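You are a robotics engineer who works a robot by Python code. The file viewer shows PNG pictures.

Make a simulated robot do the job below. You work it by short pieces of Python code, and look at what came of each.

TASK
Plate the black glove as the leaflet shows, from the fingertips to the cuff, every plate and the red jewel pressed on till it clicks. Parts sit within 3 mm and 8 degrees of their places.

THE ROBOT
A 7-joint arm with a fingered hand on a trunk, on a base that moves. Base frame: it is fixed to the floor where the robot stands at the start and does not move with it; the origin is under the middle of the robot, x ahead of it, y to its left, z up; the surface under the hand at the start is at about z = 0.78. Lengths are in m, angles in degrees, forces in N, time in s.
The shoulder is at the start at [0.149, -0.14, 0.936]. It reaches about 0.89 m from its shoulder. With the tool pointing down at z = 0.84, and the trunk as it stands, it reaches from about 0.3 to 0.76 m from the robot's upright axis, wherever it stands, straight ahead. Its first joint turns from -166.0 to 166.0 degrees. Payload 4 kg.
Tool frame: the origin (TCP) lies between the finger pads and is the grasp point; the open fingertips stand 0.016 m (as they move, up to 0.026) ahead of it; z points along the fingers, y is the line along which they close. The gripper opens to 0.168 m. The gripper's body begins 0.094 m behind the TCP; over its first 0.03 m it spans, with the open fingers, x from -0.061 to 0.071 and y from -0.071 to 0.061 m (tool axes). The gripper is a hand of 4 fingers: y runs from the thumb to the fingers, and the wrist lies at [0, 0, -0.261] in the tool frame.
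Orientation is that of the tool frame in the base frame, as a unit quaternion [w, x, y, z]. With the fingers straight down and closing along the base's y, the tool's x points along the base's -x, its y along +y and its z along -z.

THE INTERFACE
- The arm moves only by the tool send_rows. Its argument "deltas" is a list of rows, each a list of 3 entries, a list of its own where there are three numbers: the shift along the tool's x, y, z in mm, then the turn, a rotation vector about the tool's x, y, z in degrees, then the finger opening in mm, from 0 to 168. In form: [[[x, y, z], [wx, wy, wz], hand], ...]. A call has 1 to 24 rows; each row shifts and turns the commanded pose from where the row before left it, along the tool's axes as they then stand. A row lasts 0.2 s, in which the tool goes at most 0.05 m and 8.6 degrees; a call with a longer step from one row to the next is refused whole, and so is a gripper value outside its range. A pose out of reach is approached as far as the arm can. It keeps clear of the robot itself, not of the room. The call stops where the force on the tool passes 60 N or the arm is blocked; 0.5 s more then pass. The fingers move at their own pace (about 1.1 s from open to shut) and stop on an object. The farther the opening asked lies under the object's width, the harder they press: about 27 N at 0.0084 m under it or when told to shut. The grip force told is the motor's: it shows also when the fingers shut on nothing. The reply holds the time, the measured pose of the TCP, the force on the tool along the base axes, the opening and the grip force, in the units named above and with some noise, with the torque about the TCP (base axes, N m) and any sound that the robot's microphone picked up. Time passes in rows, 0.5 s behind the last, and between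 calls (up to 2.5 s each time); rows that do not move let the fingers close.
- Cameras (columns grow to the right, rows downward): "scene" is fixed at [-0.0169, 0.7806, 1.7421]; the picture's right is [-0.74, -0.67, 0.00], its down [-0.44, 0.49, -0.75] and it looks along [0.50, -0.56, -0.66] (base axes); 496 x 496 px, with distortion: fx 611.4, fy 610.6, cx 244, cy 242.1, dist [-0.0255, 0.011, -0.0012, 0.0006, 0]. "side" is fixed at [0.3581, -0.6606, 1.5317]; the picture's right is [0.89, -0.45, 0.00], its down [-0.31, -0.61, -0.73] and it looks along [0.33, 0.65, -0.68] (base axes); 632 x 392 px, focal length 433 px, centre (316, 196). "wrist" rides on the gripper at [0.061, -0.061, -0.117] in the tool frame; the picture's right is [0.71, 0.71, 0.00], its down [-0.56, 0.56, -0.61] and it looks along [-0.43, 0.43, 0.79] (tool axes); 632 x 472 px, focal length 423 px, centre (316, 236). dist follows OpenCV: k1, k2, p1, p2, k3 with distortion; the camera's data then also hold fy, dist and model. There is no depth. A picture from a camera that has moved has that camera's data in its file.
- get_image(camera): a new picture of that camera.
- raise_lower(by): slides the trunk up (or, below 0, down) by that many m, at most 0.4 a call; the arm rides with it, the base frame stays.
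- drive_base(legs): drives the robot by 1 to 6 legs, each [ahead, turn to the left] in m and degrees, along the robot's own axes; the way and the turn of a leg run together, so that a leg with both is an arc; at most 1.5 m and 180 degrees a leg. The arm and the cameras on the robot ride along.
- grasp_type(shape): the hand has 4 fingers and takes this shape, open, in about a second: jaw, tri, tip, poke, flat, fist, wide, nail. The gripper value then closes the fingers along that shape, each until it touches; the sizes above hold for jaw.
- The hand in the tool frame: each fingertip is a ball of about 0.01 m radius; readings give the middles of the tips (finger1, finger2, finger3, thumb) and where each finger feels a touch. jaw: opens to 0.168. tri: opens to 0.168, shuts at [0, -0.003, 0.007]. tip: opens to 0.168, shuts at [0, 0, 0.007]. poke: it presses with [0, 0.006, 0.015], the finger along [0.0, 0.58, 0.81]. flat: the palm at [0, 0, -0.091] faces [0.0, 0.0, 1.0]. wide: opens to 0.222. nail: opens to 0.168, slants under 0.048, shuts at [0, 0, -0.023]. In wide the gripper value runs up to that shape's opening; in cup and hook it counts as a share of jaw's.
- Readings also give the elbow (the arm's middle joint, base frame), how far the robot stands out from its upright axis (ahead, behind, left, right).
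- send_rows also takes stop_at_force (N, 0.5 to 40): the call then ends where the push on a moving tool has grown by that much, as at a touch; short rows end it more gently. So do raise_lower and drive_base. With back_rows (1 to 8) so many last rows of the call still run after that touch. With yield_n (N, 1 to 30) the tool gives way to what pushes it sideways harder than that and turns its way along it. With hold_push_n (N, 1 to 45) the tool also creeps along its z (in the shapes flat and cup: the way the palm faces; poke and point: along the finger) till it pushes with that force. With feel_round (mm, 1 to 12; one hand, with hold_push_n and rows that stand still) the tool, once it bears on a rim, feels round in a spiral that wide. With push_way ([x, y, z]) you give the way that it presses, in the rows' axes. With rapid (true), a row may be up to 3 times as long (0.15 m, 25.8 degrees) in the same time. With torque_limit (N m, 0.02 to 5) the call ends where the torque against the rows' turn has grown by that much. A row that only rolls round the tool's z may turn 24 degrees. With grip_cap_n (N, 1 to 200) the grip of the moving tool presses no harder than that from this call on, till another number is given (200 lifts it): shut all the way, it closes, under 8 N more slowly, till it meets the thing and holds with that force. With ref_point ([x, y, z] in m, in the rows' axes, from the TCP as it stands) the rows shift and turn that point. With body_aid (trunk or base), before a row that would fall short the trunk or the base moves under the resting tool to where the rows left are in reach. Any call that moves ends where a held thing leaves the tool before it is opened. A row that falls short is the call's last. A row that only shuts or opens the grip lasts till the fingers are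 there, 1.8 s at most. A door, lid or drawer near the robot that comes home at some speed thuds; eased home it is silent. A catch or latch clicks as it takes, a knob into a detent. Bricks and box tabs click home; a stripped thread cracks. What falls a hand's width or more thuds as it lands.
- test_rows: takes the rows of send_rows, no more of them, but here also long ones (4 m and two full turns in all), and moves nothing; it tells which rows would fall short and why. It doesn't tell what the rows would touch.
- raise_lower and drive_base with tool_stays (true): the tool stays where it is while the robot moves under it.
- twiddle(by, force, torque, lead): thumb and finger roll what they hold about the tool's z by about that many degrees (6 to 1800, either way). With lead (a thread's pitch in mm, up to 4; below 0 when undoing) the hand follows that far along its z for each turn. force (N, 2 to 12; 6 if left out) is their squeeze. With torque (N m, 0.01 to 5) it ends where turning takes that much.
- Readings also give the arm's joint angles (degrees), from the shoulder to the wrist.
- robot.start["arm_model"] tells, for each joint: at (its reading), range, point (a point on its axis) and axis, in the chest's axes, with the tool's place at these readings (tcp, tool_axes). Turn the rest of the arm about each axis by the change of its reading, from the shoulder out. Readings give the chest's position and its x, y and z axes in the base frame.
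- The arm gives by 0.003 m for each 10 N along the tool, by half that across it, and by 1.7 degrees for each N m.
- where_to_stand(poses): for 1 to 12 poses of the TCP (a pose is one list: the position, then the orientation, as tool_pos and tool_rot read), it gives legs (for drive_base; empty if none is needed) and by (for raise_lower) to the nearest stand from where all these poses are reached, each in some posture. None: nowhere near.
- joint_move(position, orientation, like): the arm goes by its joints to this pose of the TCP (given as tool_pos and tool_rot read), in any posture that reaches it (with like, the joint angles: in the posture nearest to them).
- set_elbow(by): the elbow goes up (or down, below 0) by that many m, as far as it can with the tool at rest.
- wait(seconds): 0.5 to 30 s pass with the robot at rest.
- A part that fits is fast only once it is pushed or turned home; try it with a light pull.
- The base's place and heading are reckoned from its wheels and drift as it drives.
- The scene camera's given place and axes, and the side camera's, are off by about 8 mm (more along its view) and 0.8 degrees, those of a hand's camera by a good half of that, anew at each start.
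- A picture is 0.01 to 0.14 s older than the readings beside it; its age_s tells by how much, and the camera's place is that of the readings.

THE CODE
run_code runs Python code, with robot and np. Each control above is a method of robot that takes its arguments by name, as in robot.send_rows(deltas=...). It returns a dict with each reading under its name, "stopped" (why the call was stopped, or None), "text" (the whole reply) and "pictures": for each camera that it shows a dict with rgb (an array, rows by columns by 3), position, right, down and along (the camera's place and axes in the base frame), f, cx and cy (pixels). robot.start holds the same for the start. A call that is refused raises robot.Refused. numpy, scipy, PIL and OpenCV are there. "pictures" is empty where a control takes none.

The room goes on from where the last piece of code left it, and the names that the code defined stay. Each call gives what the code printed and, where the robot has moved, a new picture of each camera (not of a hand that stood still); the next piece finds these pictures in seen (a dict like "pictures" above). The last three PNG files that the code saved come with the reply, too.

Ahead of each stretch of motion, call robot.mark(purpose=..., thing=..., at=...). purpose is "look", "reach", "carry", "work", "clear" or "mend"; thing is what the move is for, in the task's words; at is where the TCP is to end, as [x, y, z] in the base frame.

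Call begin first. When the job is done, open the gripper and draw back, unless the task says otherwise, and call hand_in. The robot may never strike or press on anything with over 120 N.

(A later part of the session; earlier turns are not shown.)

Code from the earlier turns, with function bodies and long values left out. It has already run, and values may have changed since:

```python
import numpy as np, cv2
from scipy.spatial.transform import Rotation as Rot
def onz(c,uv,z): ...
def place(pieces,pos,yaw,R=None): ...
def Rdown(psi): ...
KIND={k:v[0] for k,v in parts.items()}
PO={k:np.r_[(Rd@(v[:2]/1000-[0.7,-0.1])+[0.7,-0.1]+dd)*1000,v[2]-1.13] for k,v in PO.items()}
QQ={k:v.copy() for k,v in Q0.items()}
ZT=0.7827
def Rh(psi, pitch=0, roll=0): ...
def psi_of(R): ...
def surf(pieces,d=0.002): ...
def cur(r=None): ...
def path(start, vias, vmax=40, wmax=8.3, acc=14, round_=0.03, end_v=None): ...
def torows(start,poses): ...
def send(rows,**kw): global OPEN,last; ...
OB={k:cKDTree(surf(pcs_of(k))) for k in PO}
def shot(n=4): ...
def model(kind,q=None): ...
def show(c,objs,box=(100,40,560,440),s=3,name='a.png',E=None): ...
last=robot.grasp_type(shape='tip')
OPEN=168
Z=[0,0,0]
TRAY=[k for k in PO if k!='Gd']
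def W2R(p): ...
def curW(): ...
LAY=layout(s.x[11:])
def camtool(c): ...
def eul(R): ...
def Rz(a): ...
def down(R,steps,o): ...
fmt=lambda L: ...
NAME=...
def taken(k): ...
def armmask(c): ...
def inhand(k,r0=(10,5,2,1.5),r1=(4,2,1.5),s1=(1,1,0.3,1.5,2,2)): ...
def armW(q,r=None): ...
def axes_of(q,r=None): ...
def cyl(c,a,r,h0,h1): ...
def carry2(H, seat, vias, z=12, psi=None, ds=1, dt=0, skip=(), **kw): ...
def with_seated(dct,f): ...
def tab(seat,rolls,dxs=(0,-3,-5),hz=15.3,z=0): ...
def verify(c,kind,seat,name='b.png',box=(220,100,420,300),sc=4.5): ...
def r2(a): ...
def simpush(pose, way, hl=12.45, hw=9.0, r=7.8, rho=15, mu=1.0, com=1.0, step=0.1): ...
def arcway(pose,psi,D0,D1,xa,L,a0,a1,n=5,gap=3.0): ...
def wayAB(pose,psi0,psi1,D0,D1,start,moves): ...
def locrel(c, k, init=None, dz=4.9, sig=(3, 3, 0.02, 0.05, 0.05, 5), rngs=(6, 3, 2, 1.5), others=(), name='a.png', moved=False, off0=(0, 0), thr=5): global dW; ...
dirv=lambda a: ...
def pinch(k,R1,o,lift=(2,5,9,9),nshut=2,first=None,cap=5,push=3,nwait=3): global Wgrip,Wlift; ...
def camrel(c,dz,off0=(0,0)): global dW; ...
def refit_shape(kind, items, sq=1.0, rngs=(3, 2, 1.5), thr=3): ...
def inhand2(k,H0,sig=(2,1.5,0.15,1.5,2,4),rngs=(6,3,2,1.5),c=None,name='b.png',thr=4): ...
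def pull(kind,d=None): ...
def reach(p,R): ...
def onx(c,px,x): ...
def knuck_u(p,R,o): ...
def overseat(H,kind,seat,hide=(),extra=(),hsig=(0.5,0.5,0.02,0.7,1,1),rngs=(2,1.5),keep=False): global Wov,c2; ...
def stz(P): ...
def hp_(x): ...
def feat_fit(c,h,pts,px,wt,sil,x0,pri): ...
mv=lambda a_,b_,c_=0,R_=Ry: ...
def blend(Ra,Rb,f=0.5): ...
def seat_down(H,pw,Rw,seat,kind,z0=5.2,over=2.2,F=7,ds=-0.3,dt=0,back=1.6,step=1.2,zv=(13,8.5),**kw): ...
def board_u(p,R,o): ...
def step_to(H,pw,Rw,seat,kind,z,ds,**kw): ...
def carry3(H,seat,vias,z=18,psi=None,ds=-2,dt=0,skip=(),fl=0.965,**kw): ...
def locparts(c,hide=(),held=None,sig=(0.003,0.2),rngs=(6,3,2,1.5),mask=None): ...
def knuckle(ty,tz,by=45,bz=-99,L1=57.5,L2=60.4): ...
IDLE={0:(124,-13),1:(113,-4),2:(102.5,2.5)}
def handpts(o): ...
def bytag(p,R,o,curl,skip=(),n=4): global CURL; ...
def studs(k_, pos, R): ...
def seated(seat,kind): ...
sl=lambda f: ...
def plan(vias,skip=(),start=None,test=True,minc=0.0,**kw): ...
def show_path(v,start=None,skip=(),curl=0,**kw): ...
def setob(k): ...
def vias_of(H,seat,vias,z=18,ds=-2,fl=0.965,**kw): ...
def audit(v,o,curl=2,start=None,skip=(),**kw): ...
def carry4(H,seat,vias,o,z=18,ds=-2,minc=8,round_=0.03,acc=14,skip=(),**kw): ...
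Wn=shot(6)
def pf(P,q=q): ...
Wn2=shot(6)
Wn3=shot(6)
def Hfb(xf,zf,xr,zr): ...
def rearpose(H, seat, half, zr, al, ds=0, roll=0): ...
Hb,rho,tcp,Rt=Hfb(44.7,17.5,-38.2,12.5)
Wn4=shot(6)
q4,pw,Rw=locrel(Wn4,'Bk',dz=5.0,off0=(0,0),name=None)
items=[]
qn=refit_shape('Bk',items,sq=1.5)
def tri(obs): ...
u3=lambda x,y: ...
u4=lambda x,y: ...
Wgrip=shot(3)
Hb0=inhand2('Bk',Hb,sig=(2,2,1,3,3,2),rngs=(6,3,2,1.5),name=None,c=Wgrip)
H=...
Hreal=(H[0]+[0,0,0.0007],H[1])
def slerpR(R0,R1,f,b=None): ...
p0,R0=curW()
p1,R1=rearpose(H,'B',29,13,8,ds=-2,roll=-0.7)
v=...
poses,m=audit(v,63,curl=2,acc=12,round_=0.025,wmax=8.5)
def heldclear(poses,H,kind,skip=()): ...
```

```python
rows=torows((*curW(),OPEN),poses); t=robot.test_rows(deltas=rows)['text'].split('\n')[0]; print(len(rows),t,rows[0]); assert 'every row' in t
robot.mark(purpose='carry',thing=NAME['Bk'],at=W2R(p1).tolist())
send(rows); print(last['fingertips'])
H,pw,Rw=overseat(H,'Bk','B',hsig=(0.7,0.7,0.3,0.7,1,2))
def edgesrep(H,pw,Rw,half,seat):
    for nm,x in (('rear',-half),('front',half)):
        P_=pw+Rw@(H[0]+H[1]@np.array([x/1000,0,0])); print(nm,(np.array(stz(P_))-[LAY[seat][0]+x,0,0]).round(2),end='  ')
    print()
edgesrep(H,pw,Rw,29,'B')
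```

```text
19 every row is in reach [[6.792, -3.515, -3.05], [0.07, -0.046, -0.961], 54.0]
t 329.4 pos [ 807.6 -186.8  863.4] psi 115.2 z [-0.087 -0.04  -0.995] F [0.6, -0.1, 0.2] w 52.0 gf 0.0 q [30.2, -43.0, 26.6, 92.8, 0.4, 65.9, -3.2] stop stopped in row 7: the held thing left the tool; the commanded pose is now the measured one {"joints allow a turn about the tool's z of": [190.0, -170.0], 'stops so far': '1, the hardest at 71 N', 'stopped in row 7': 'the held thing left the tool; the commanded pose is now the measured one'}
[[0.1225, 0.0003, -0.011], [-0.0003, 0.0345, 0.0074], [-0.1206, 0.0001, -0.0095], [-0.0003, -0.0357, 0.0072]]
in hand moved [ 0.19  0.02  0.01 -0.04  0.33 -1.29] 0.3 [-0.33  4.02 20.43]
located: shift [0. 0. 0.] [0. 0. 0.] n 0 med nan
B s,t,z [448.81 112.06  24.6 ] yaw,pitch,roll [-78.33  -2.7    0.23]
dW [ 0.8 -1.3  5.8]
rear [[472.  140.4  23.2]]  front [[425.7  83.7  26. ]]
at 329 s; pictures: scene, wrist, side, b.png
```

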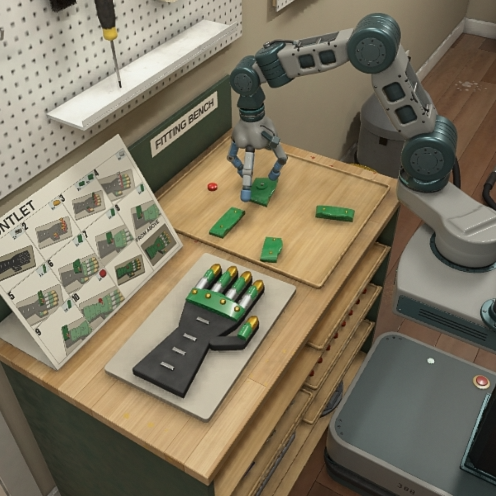

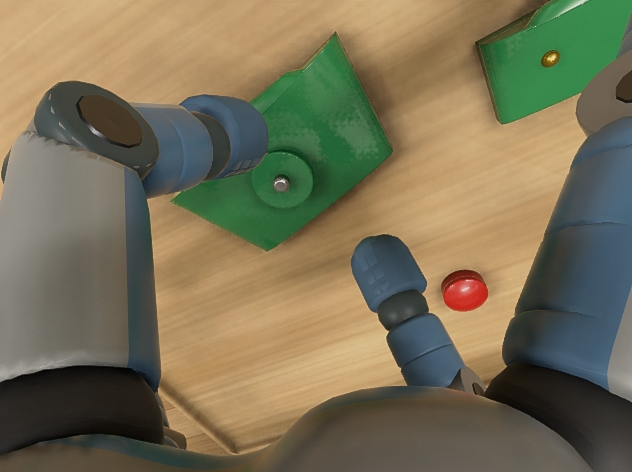

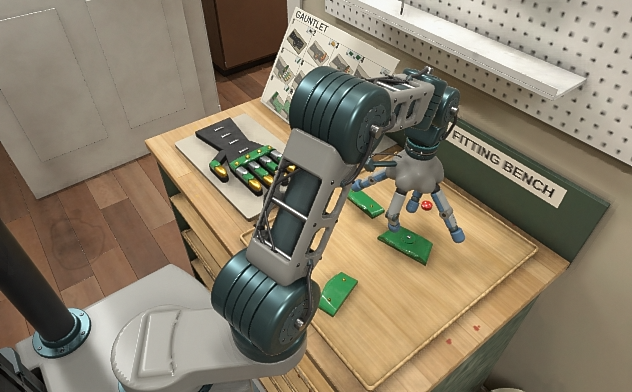

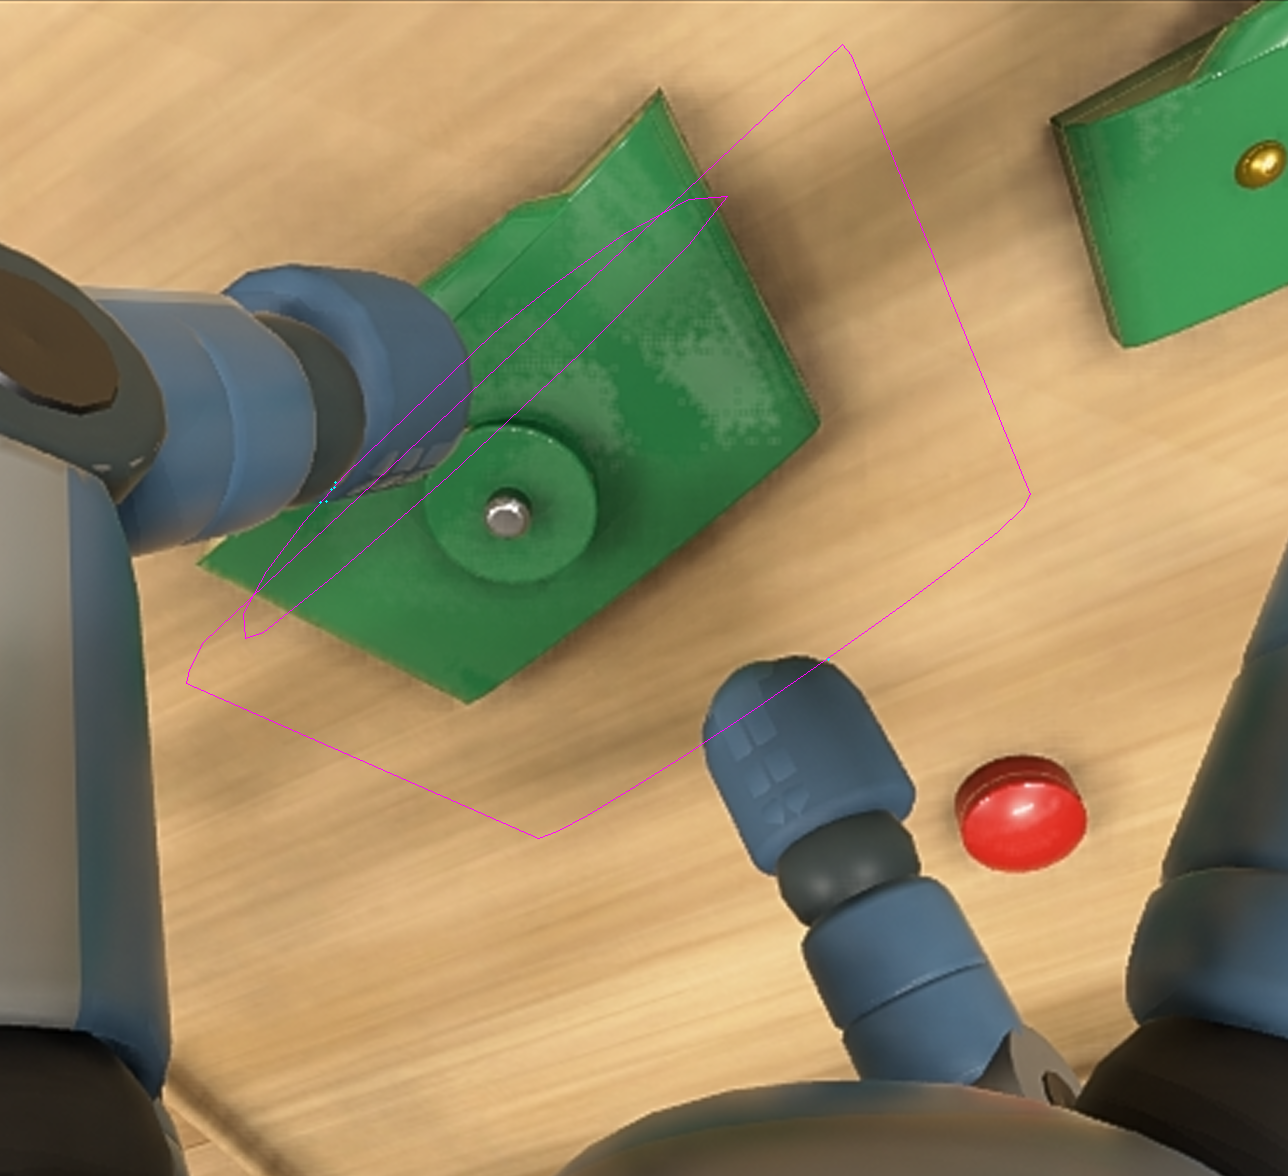

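```python
TRAY.append('Bk'); Wf=shot(6); cc=camrel(Wf,5.0,(0,0))
P=onz(cc,(281,184),ZT+0.0265); a=onz(cc,(335,32),ZT+0.002); b=onz(cc,(171,201),ZT+0.009); d=a-b; yaw=np.degrees(np.arctan2(d[1],d[0]))+90; print(P,yaw)
q,pw,Rw=locrel(Wf,'Bk',init=[P[0]*1000,P[1]*1000,(yaw+180)%360-180],dz=5.0,name=None,rngs=(8,4,2,1.5)); PO['Bk']=q; setob('Bk')
J=onz(cc,(465,293),ZT+0.008); print(J)
qj,_,_=locrel(Wf,'Jw',init=[J[0]*1000,J[1]*1000,0],dz=5.0,name=None); PO['Jw']=qj; setob('Jw')
qc,_,_=locrel(Wf,'cC',dz=5.0,name=None)
show(cc,[place(model(KIND[k]),np.r_[q_[:2]/1000,ZT],0,Rz(q_[2])) for k,q_ in (('Bk',q),('Jw',qj),('cC',qc))],(120,0,632,350),2.6,'a.png')
```

```text
[ 0.8135 -0.2079  0.8092] 204.2573653233767
Bk [ 814.2 -208.8 -156. ] diff [ 0.7 -0.9 -0.2] err 0.2 329
tool [ 806.8 -185.5  857.6] 115.0 [-0.086 -0.037 -0.996]
[ 0.9233 -0.1357  0.7907]
Jw [ 924.1 -136.    -1. ] diff [ 0.8 -0.2 -1. ] err 0.23 93
tool [ 806.8 -185.5  857.6] 115.0 [-0.086 -0.037 -0.996]
cC [ 796.   -53.6 -169.4] diff [-3.4  2.6  1.8] err 0.17 161
tool [ 806.8 -185.5  857.6] 115.0 [-0.086 -0.037 -0.996]
at 329 s; pictures: a.png
```

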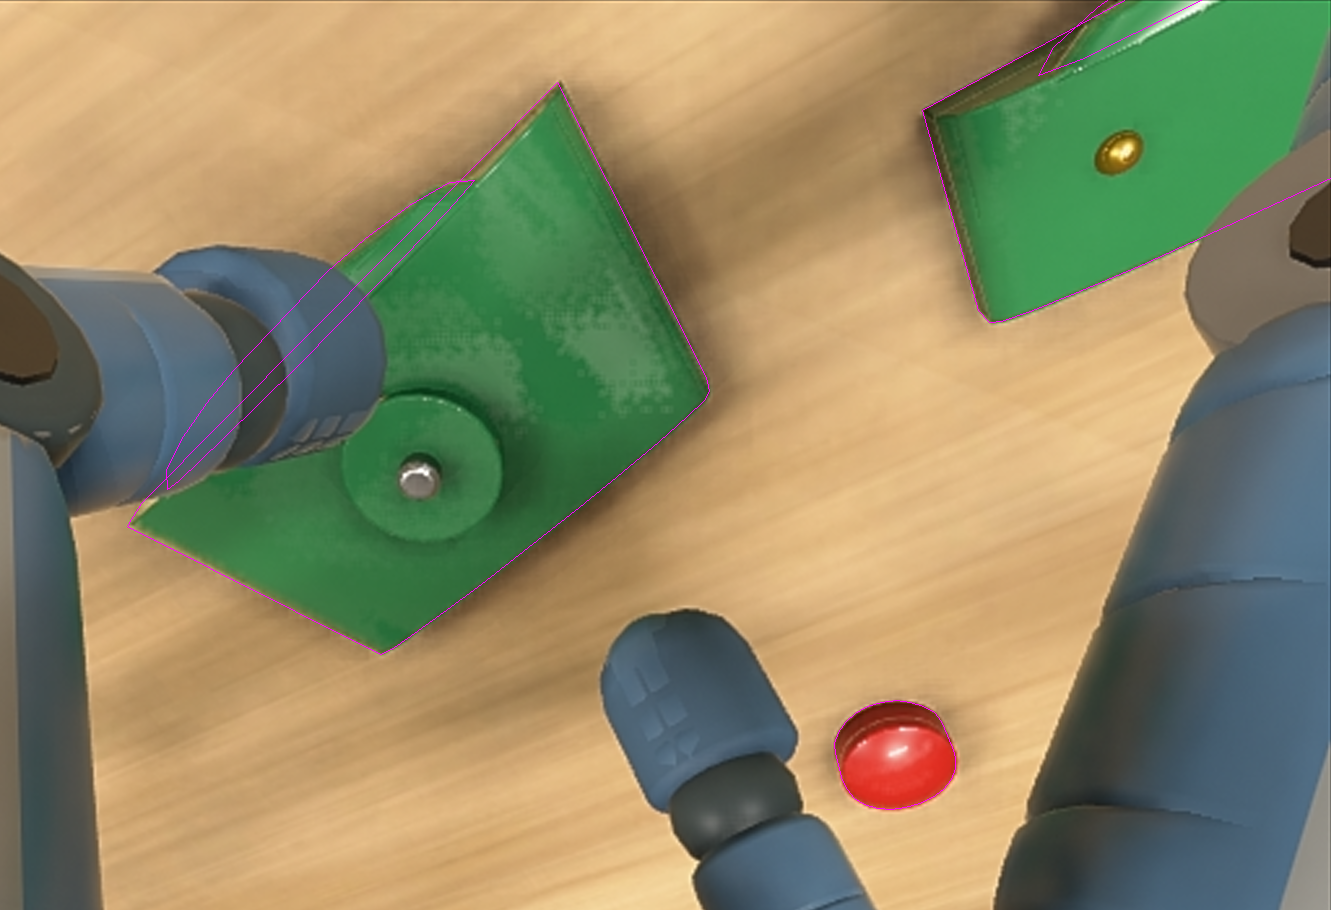

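```python
PO['cC']=qc; setob('cC'); ONLYCURL=False
Hb,rho,tcp,Rt=Hfb(43.5,17.3,-37,9.7); print(rho,tcp)
Rpart=Rz(q[2]); Ppart=np.r_[q[:2]/1000,ZT]
R1=Rpart@Rt; g=Ppart+Rpart@tcp; print(g,psi_of(R1)%360,R1[:,2])
print(fmt(bytag(g,R1,63,2,skip=('Bk',),n=4)))
v=[(g+[0,0.004,0.036],R1,78),(g+[0,0,0.018],R1,78),(g+[0,0,0.003],R1,78)]
poses,m=audit(v,0,curl=0,start=(pw,Rw,52),acc=9,round_=0.012,wmax=8.5)
```

```text
5.393304961001658 [0.0026 0.     0.0202]
[ 0.8118 -0.2098  0.8029] 114.02693406873948 [-0.0858 -0.0383 -0.9956]
[(5.8, 'tray', 'idle+'), (10.6, 'cC', 'idle+'), (57.5, 'rimr', 'idle-'), (57.6, 'Jw', 'fing+')]
[ 808. -190.  854.] 114.8 [(35.9, 'Bk', 'tip-'), (58.5, 'cC', 'idle+'), (71.2, 'tray', 'idle-')]
[ 811. -201.  843.] 114.3 [(28.7, 'Bk', 'tip-'), (49.0, 'cC', 'idle+'), (61.3, 'tray', 'idle-')]
[ 812. -209.  823.] 114.0 [(14.3, 'Bk', 'tip-'), (31.8, 'cC', 'idle+'), (41.5, 'tray', 'idle-')]
[ 812. -210.  810.] 114.0 [(7.5, 'Bk', 'tip-'), (21.0, 'cC', 'idle+'), (28.4, 'tray', 'idle-')]
[ 812. -210.  806.] 114.0 [(6.8, 'Bk', 'tip-'), (17.7, 'cC', 'idle+'), (24.0, 'tray', 'idle-')]
at 329 s; pictures: none, as the robot has not moved
```

```python
rows=plan(v,start=(pw,Rw,52),acc=9,round_=0.012,wmax=8.5,minc=3)
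robot.mark(purpose='mend',thing=NAME['Bk'],at=W2R(g).tolist())
send(rows); print(last['fingertips'])
Wn4=shot(6)
q4,pw,Rw=locrel(Wn4,'Bk',dz=5.0,off0=(0,0),name=None)
for i in (1,3): print(pf(pw+Rw@np.array(last['fingertips'][i]),q4).round(1))
print(eul((Rz(q4[2])@Rt).T@Rw))
```

```text
5 rows, clearance (np.float64(6.8), 'Bk', 'tip', 4)
every row is in reach
t 330.8 pos [ 811.1 -209.3  809.4] psi 114.5 z [-0.081 -0.034 -0.996] F [-0.2, 0.5, 0.4] w 76.8 gf 0.1 q [32.5, -42.6, 31.6, 96.4, 0.6, 57.0, -5.4] stop None {"joints allow a turn about the tool's z of": [190.0, -170.0], 'stops so far': '1, the hardest at 71 N'}
[[0.124, -0.0001, -0.012], [0.0001, 0.0482, 0.0066], [-0.1239, 0.0, -0.0132], [0.0, -0.0482, 0.0063]]
Bk [ 814.8 -209.9 -156.1] diff [ 0.6 -1.1 -0.2] err 0.18 538
tool [ 811.4 -208.   804.8] 114.5 [-0.08  -0.034 -0.996]
[-45.1  -3.7  11.4]
[50.9 -2.6 20. ]
[-0.61  0.05 -0.41]
at 331 s; pictures: scene, wrist, side
```

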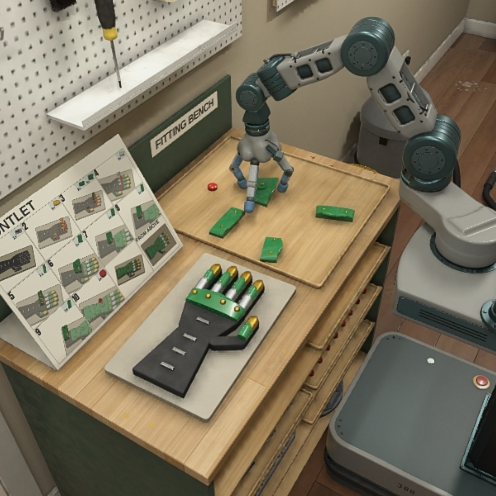

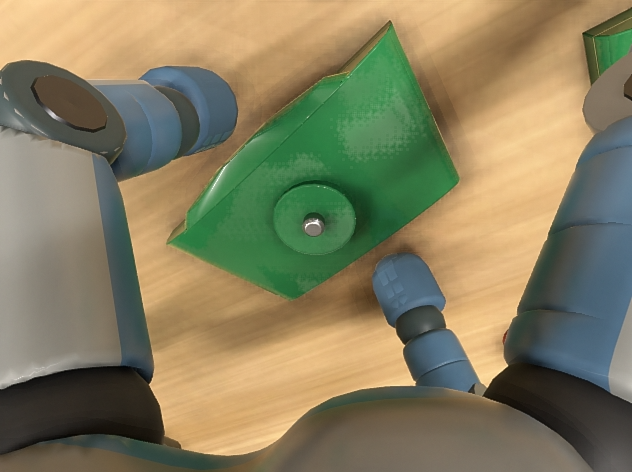

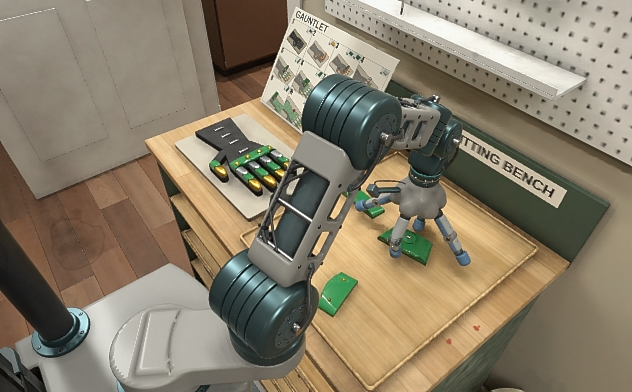

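```python
PO['Bk']=q4; Rpart=Rz(q4[2]); Ppart=np.r_[q4[:2]/1000,ZT]; R1=Rpart@Rt; g=Ppart+Rpart@tcp
r0=torows((pw,Rw),[(np.r_[g[:2],pw[2]-0.001],R1,72)]); print(r0)
way=[round(float(x),4) for x in R1.T@np.array([0,0,-1.])]
robot.mark(purpose='mend',thing=NAME['Bk'],at=W2R(g).tolist())
send(r0+[[Z,Z,72]]*2+[[Z,Z,0]]*3,hold_push_n=3,grip_cap_n=8,push_way=way); print(last['fingertips'])
Wgrip=shot(3)
Hb0=inhand2('Bk',Hb,sig=(2,2,2,3,3,2),rngs=(6,3,2,1.5),name=None,c=Wgrip)
if not last['stopped'] and last['touch'][1] is not None and last['touch'][3] is not None:
    robot.mark(purpose='carry',thing=NAME['Bk'],at=(cur()[0]+[0,0,0.012]).tolist())
    send(down(R1,[-2,-5,-5,0,0],0)); print(last['fingertips']); Wlift=shot(6)
    H=inhand2('Bk',Hb0,sig=(2,2,1,3,3,2),rngs=(6,3,2,1.5),name=None,c=Wlift)
    show(camtool(Wlift),[place(model('Bk'),H[0],0,H[1])],(60,0,560,420),2.6,'a.png')
    print('planned',(Hb[0]*1000).round(2),eul(Hb[1].T@H[1]))
```

```text
[[[-3.097, -0.211, 1.016], [0.412, -0.051, 0.613], 72.0]]
t 333.2 pos [ 814.5 -213.4  807.1] psi 113.7 z [-0.083 -0.039 -0.996] F [0.9, -0.1, 2.4] w 63.0 gf 8.0 q [32.4, -42.2, 32.3, 96.1, 1.0, 56.8, -5.3] stop None {'mean force': [0.46, 0.21, 1.36], 'touch': [None, [0.0, 0.0344, 0.0091], None, [0.0006, -0.0328, 0.0054]], "joints allow a turn about the tool's z of": [190.0, -170.0], 'stops so far': '1, the hardest at 71 N'}
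[[0.1042, -0.0001, 0.0007], [-0.0005, 0.0393, 0.006], [-0.1052, 0.0003, 0.0015], [0.0, -0.0397, 0.0059]]
in hand [ 0.23  4.57 19.12] [-89.69   6.4   -0.03] [90.31  6.4  -0.03] err 0.23 506
t 334.3 pos [ 812.8 -211.7  816.5] psi 113.7 z [-0.084 -0.041 -0.996] F [-0.2, 0.5, -0.9] w 63.0 gf 7.8 q [32.3, -42.0, 30.9, 95.9, 1.1, 58.5, -5.4] stop None {'mean force': [0.25, -0.24, -1.0], 'touch': [None, [0.0001, 0.0322, 0.0072], None, [0.0001, -0.0335, 0.0051]], "joints allow a turn about the tool's z of": [190.0, -170.0], 'stops so far': '1, the hardest at 71 N'}
[[0.0968, 0.0005, 0.0051], [-0.0005, 0.0393, 0.006], [-0.0963, 0.0, 0.0055], [0.0, -0.0397, 0.0059]]
in hand [ 0.16  4.42 19.03] [-89.69   5.66   0.28] [90.31  5.66  0.28] err 0.2 501
planned [ 0.    4.5  19.83] [0.31 0.27 0.25]
at 334 s; pictures: scene, wrist, side, a.png
```

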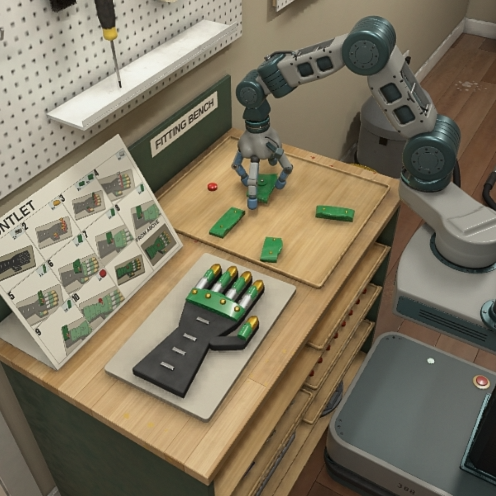

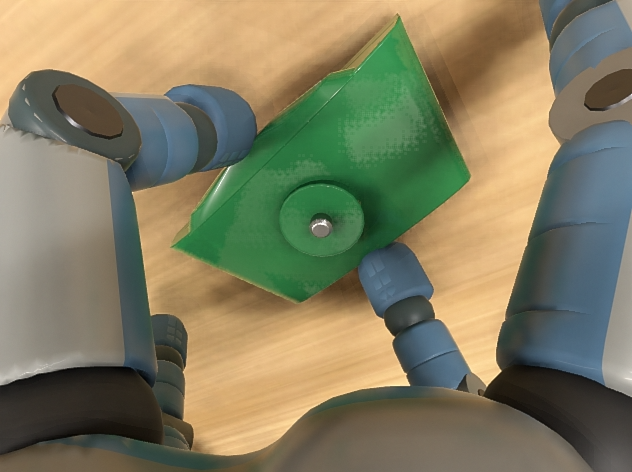

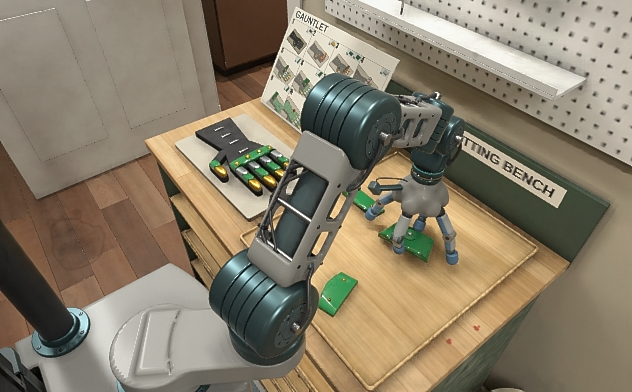

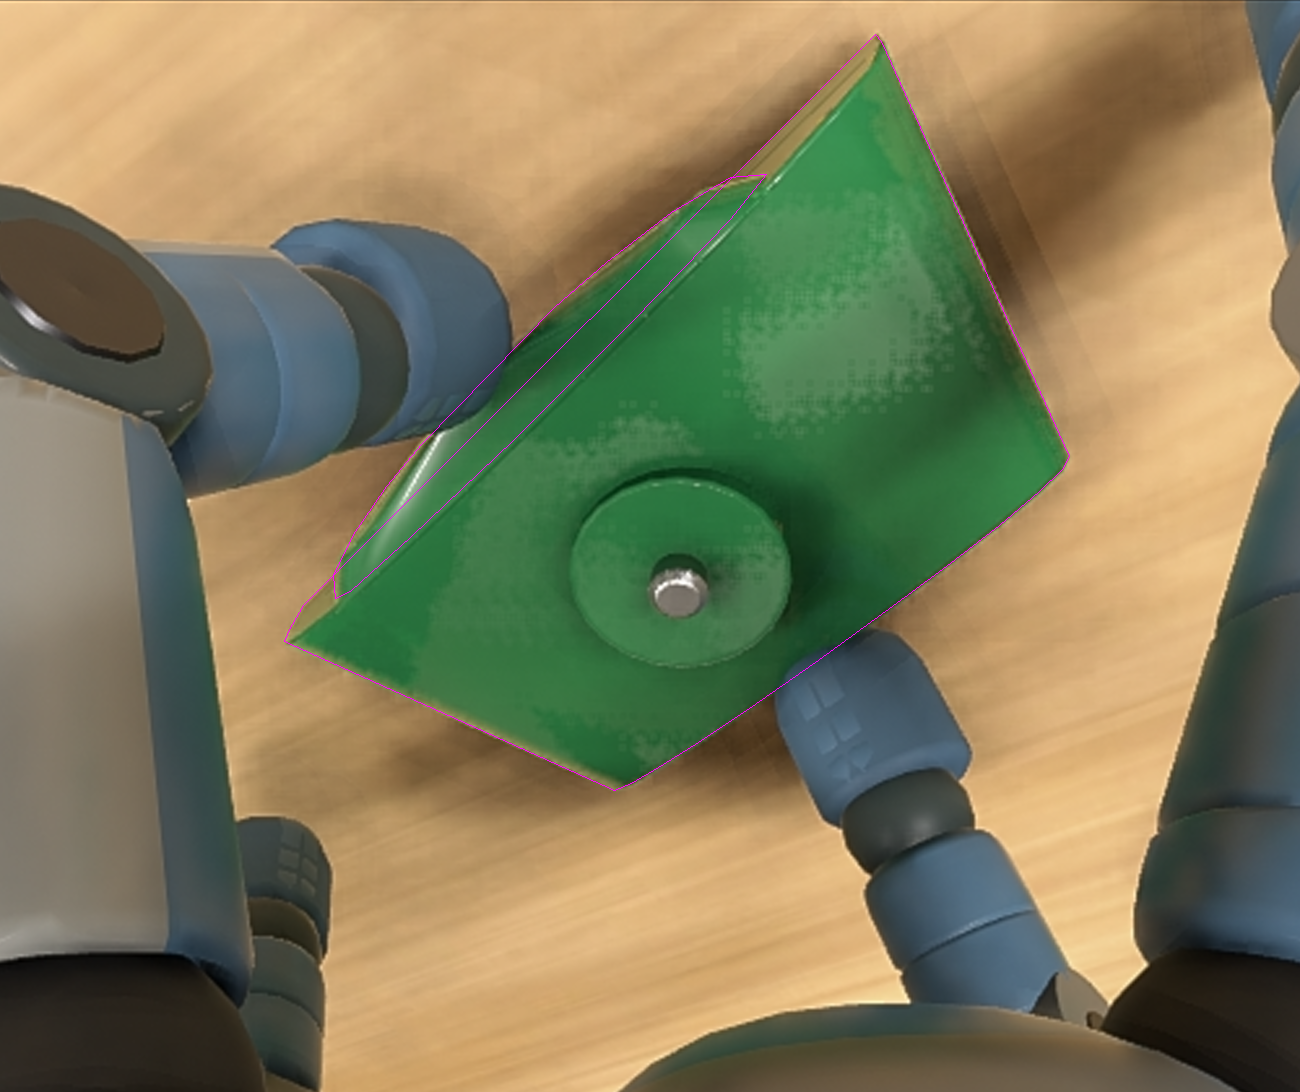

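```python
Wl1=Wlift; H1=H
robot.mark(purpose='carry',thing=NAME['Bk'],at=(cur()[0]+[0,0,0.015]).tolist())
send(down(R1,[-4,-7,-4],0)); print(last['fingertips']); Wlift=shot(6)
H=inhand2('Bk',H1,sig=(2,2,1,3,3,2),rngs=(3,2,1.5),name=None,c=Wlift)
def flowcheck(a,b,pts,w=14):
    ga=cv2.cvtColor(np.clip(a['rgb'],0,255).astype(np.uint8),cv2.COLOR_RGB2GRAY); gb=cv2.cvtColor(np.clip(b['rgb'],0,255).astype(np.uint8),cv2.COLOR_RGB2GRAY)
    p=np.array(pts,np.float32).reshape(-1,1,2); p2,st,er=cv2.calcOpticalFlowPyrLK(ga,gb,p,None,winSize=(2*w+1,2*w+1),maxLevel=0); return (p2-p).reshape(-1,2).round(2)
print(flowcheck(Wl1,Wlift,[(321,228),(398,16),(470,175),(298,302),(171,246)],8))
print(flowcheck(Wgrip,Wl1,[(321,228),(398,16),(470,175),(298,302),(171,246)],8))
```

```text
t 335.2 pos [ 814.9 -211.9  832.7] psi 113.7 z [-0.083 -0.039 -0.996] F [-0.8, 0.2, -0.8] w 63.0 gf 7.8 q [32.0, -41.7, 29.2, 95.2, 1.2, 60.7, -5.6] stop None {'touch': [None, [0.0, 0.0318, 0.0066], None, [-0.0001, -0.0331, 0.0045]], "joints allow a turn about the tool's z of": [190.0, -170.0], 'stops so far': '1, the hardest at 71 N'}
[[0.0968, 0.0005, 0.0051], [-0.0005, 0.0393, 0.006], [-0.0963, 0.0, 0.0055], [0.0, -0.0397, 0.0059]]
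in hand [ 0.17  4.34 18.92] [-89.66   5.28   0.13] [90.34  5.28  0.13] err 0.21 501
[[  0.03   0.03]
 [  0.03   0.69]
 [ -0.08  -0.24]
 [-10.96  -4.48]
 [  0.46  -0.27]]
[[  0.54  -0.27]
 [  1.56   5.88]
 [ -0.82  -0.72]
 [-14.31  -6.67]
 [  1.45   0.36]]
at 335 s; pictures: scene, wrist, side
```

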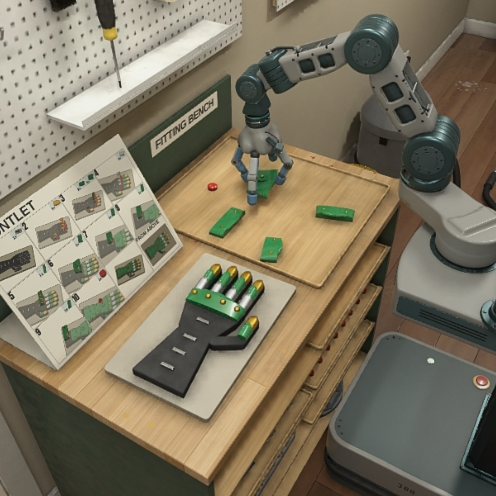

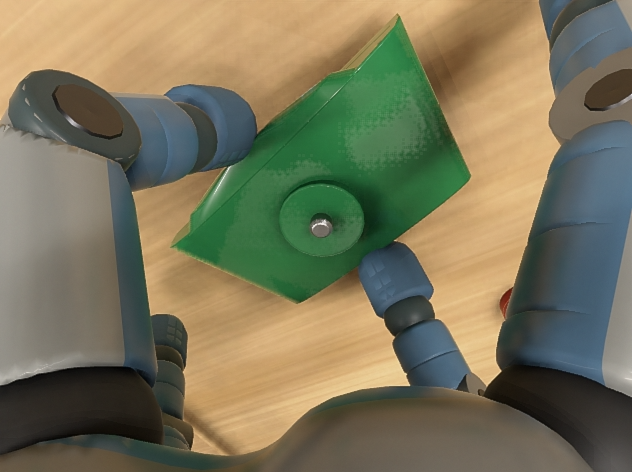

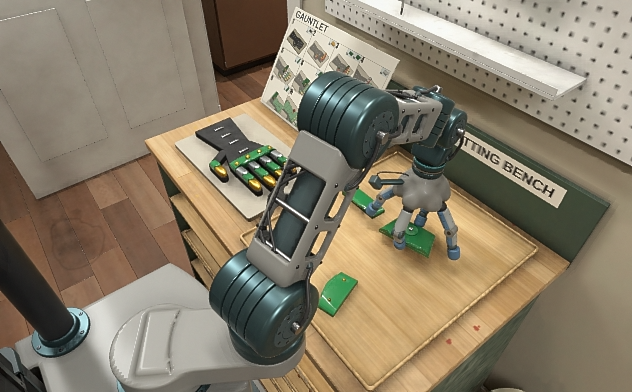

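```python
taken('Bk'); IDLE[2]=(96.5,5.3); ONLYCURL=True
Hreal=(H[0]+[0,0,0.0003],H[1])
for al in (6,7,8):
    for zr in (2,3):
        p1,R1=rearpose(Hreal,'B',29,zr,al,roll=-0.7)
        print(al,zr,fmt(bytag(p1,R1,63,2,n=4)),fmt(bytag(p1,R1,69,2,n=2)))
p0,R0=curW(); p1,R1=rearpose(H,'B',29,13,7,ds=-2,roll=-0.7); print(p1,OPEN)
v=[(np.array([0.80,-0.18,0.846]),slerpR(R0,R1,0.05),0),(np.array([0.715,-0.01,0.866]),slerpR(R0,R1,0.5),0),(np.array([0.668,0.09,0.874]),slerpR(R0,R1,0.72),0),(np.r_[p1[:2]+[0.005,-0.014],0.873],slerpR(R0,R1,0.97),0),(p1,R1,0)]
st=(*curW(),OPEN); poses=path(st,v,acc=10,round_=0.025,wmax=8.5)
m=min(bytag(p_,R_,63,2,n=1)[0] for p_,R_,_ in poses); hc=heldclear(poses,H,'Bk'); print(m,hc)
rows=torows(st,poses); t=robot.test_rows(deltas=rows)['text'].split('\n')[0]; print(len(rows),t); assert 'every row' in t and m[0]>6 and min(hc)[0]>6
robot.mark(purpose='carry',thing=NAME['Bk'],at=W2R(p1).tolist())
send(rows); print(last['fingertips'])
if not last['stopped']:
    H,pw,Rw=overseat(H,'Bk','B',hsig=(0.7,0.7,0.3,0.7,1,2)); edgesrep(H,pw,Rw,29,'B')
```

```text
6 2 [(-0.3, 'onT2', 'idle+'), (0.4, 'ribs', 'tip+'), (0.5, 'onK', 'tip-'), (1.7, 'glove', 'tip+')] [(-1.9, 'ribs', 'tip+'), (-0.3, 'onT2', 'idle+')]
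6 3 [(0.6, 'onT2', 'idle+'), (1.2, 'ribs', 'tip+'), (1.5, 'onK', 'tip-'), (2.7, 'glove', 'tip+')] [(-1.0, 'ribs', 'tip+'), (0.6, 'onT2', 'idle+')]
7 2 [(0.2, 'ribs', 'tip+'), (0.3, 'onT2', 'idle+'), (1.6, 'glove', 'tip+'), (1.8, 'onK', 'tip-')] [(-2.1, 'ribs', 'tip+'), (0.3, 'onT2', 'idle+')]
7 3 [(1.0, 'ribs', 'tip+'), (1.2, 'onT2', 'idle+'), (2.6, 'glove', 'tip+'), (2.8, 'onK', 'tip-')] [(-1.3, 'ribs', 'tip+'), (1.2, 'onT2', 'idle+')]
8 2 [(-0.0, 'ribs', 'tip+'), (0.9, 'onT2', 'idle+'), (1.4, 'glove', 'tip+'), (3.2, 'onK', 'tip-')] [(-2.4, 'ribs', 'tip+'), (0.6, 'glove', 'tip+')]
8 3 [(0.7, 'ribs', 'tip+'), (1.8, 'onT2', 'idle+'), (2.4, 'glove', 'tip+'), (4.1, 'onK', 'tip-')] [(-1.6, 'ribs', 'tip+'), (1.6, 'glove', 'tip+')]
[0.6069 0.2334 0.8482] 0
(8.4, 'ribs', 'tip+') [(50.8, 'cC'), (42.3, 'cC'), (33.0, 'cC'), (29.8, 'cC'), (32.7, 'cC'), (35.9, 'cC'), (40.3, 'cC'), (45.7, 'onR1'), (24.7, 'onR1'), (21.0, 'onR2'), (21.6, 'onP2'), (17.6, 'onK'), (15.2, 'onK'), (18.1, 'onK'), (14.7, 'onK'), (11.4, 'onK'), (8.9, 'onK')]
17 every row is in reach
t 339.1 pos [605.5 234.5 853.4] psi 191.1 z [ 0.025 -0.215 -0.976] F [-1.2, 0.2, -1.2] w 62.8 gf 7.9 q [-31.1, -32.3, 48.0, 61.1, 33.8, 80.8, -61.4] stop None {'touch': [None, [0.0007, 0.0319, 0.0071], None, [-0.0009, -0.0325, 0.0053]], "joints allow a turn about the tool's z of": [280.0, -110.0], 'stops so far': '1, the hardest at 71 N'}
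[[0.0968, 0.0005, 0.0051], [-0.0005, 0.0393, 0.006], [-0.0963, 0.0, 0.0055], [0.0, -0.0397, 0.0059]]
in hand moved [-0.07  0.08  0.09 -0.26  0.54  0.07] 0.2 [ 0.09  4.4  18.82]
located: shift [ 1.71 -0.91  0.09] [-0.12 -0.14 -0.03] n 268 med 0.49
B s,t,z [-2.46 -0.87 16.34] yaw,pitch,roll [-0.07 -6.67 -0.97]
dW [-0.4  1.1  5.4]
rear [[-2.3 -0.8 13. ]]  front [[-2.7 -0.9 19.7]]
at 339 s; pictures: scene, wrist, side, b.png
```

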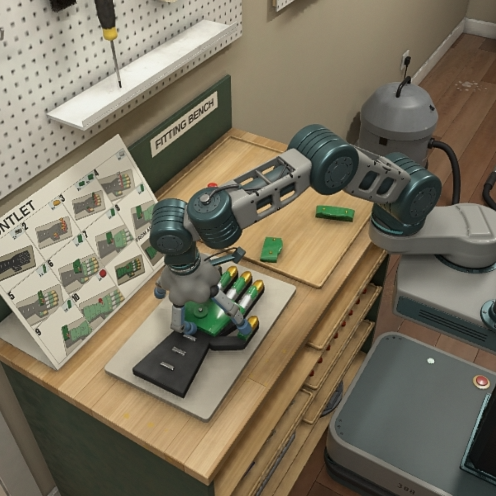

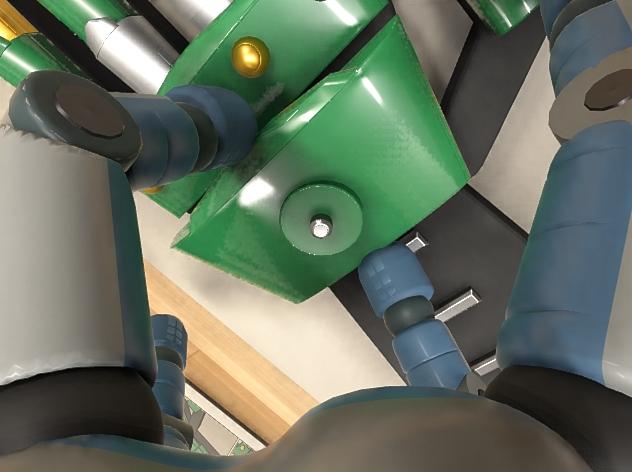

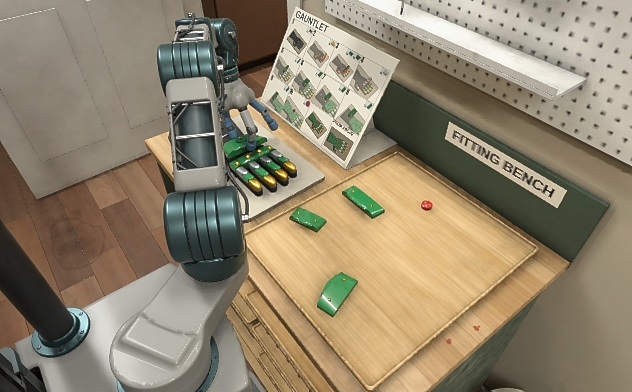

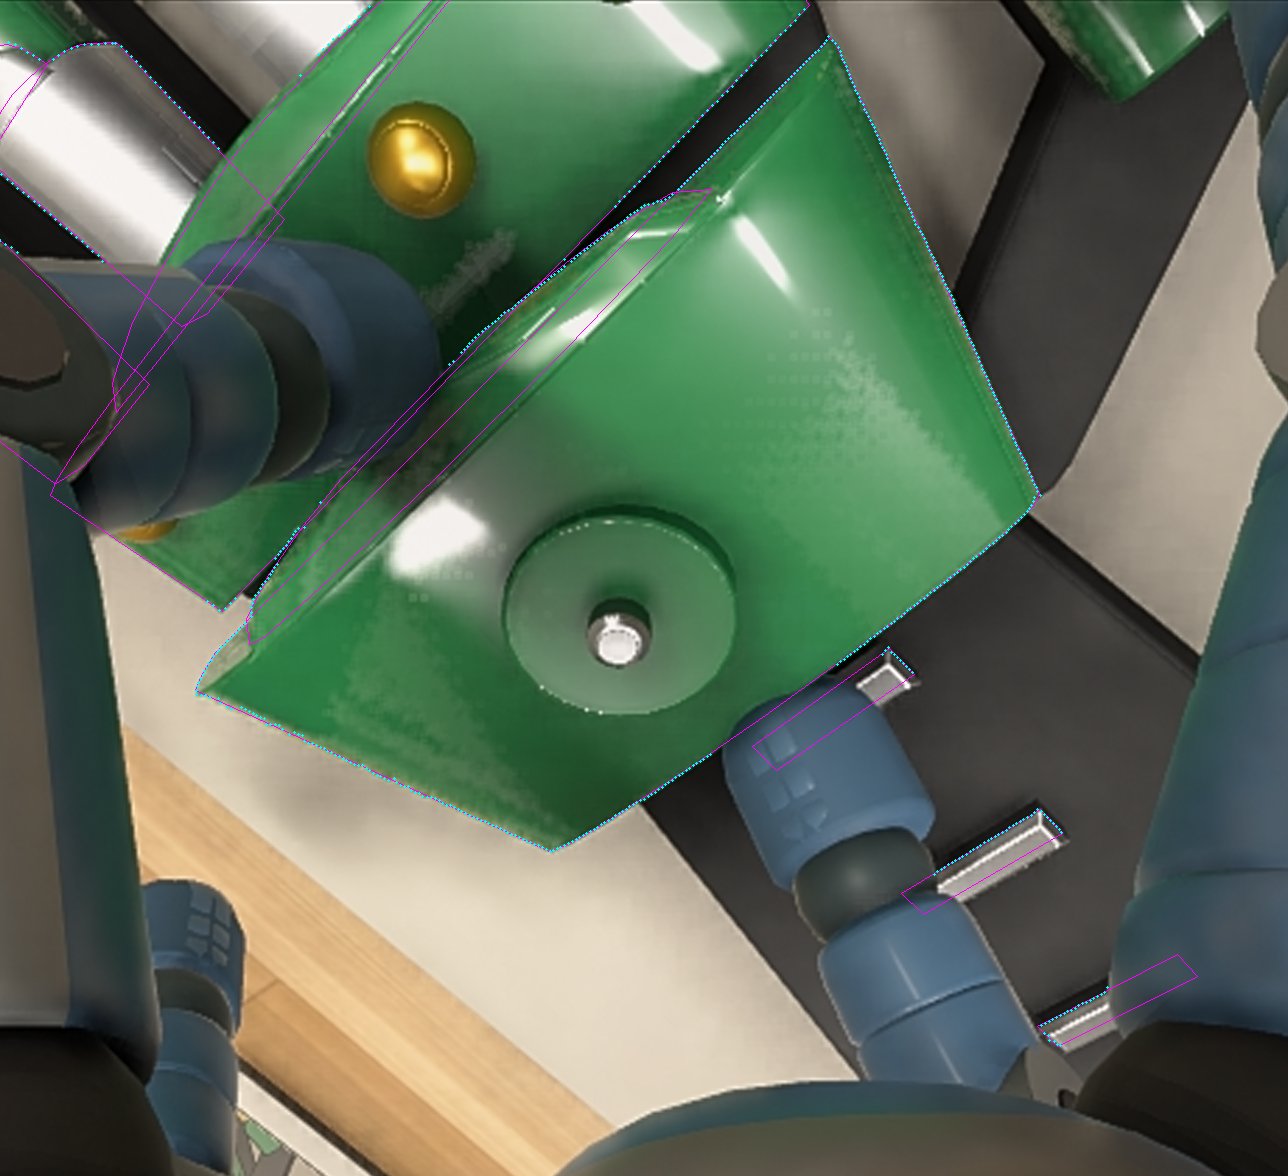

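```python
def lower_path(pw,Rw,targets,step=4.0,o=0):
    poses=[]; prev=(pw,Rw)
    for p_,R_ in targets:
        n=int(np.ceil(max(np.linalg.norm(p_-prev[0])/(step/1000),np.degrees(Rot.from_matrix(prev[1].T@R_).magnitude())/3,1)))
        poses+=[(prev[0]+(p_-prev[0])*i/n,blend(prev[1],R_,i/n),o) for i in range(1,n+1)]; prev=(p_,R_)
    return poses
T_=[rearpose(H,'B',29,8,6.5,ds=-1.2,roll=-0.7),rearpose(H,'B',29,5,6.2,ds=-0.9,roll=-0.7),rearpose(H,'B',29,2.6,6.0,ds=-0.1,roll=-0.7)]
poses=lower_path(pw,Rw,T_,3.0)
for p_,R_,_ in poses: print(fmt(bytag(p_,R_,63,2,n=3)))
robot.mark(purpose='carry',thing=NAME['Bk'],at=W2R(T_[-1][0]).tolist())
send(torows((pw,Rw),poses),stop_at_force=4); print(last['fingertips'])
H,pw,Rw=overseat(H,'Bk','B',hsig=(0.7,0.7,0.3,0.7,1,2)); edgesrep(H,pw,Rw,29,'B')
```

```text
[(5.9, 'ribs', 'tip+'), (8.1, 'onT2', 'idle+'), (9.3, 'glove', 'tip+')]
[(3.9, 'ribs', 'tip+'), (5.3, 'onT2', 'idle+'), (6.9, 'glove', 'tip+')]
[(2.7, 'ribs', 'tip+'), (3.8, 'onT2', 'idle+'), (5.4, 'glove', 'tip+')]
[(1.6, 'ribs', 'tip+'), (2.2, 'onT2', 'idle+'), (4.0, 'glove', 'tip+')]
[(-0.4, 'onT2', 'idle+'), (0.3, 'ribs', 'tip+'), (1.2, 'onK', 'tip-')]
t 340.6 pos [607.4 230.7 842.7] psi 191.7 z [ 0.029 -0.203 -0.979] F [0.3, -0.5, -1.1] w 62.8 gf 8.4 q [-25.8, -37.9, 48.1, 62.7, 26.8, 78.7, -54.5] stop None {'touch': [None, [0.0, 0.0317, 0.0072], None, [0.0001, -0.0326, 0.0048]], "joints allow a turn about the tool's z of": [280.0, -120.0], 'stops so far': '1, the hardest at 71 N'}
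[[0.0968, 0.0005, 0.0051], [-0.0005, 0.0393, 0.006], [-0.0963, 0.0, 0.0055], [0.0, -0.0397, 0.0059]]
in hand moved [ 0.22 -0.2   0.38 -0.54 -0.52  0.15] 0.34 [ 0.29  4.14 18.46]
located: shift [ 0.35  0.52 -0.31] [-0.16 -0.14  0.06] n 184 med 0.5
B s,t,z [ 0.59 -0.23  5.48] yaw,pitch,roll [ 0.59 -6.57 -1.32]
dW [0.1 0.1 6. ]
rear [[ 0.8 -0.5  2.2]]  front [[0.4 0.1 8.8]]
at 341 s; pictures: scene, wrist, side, b.png
```

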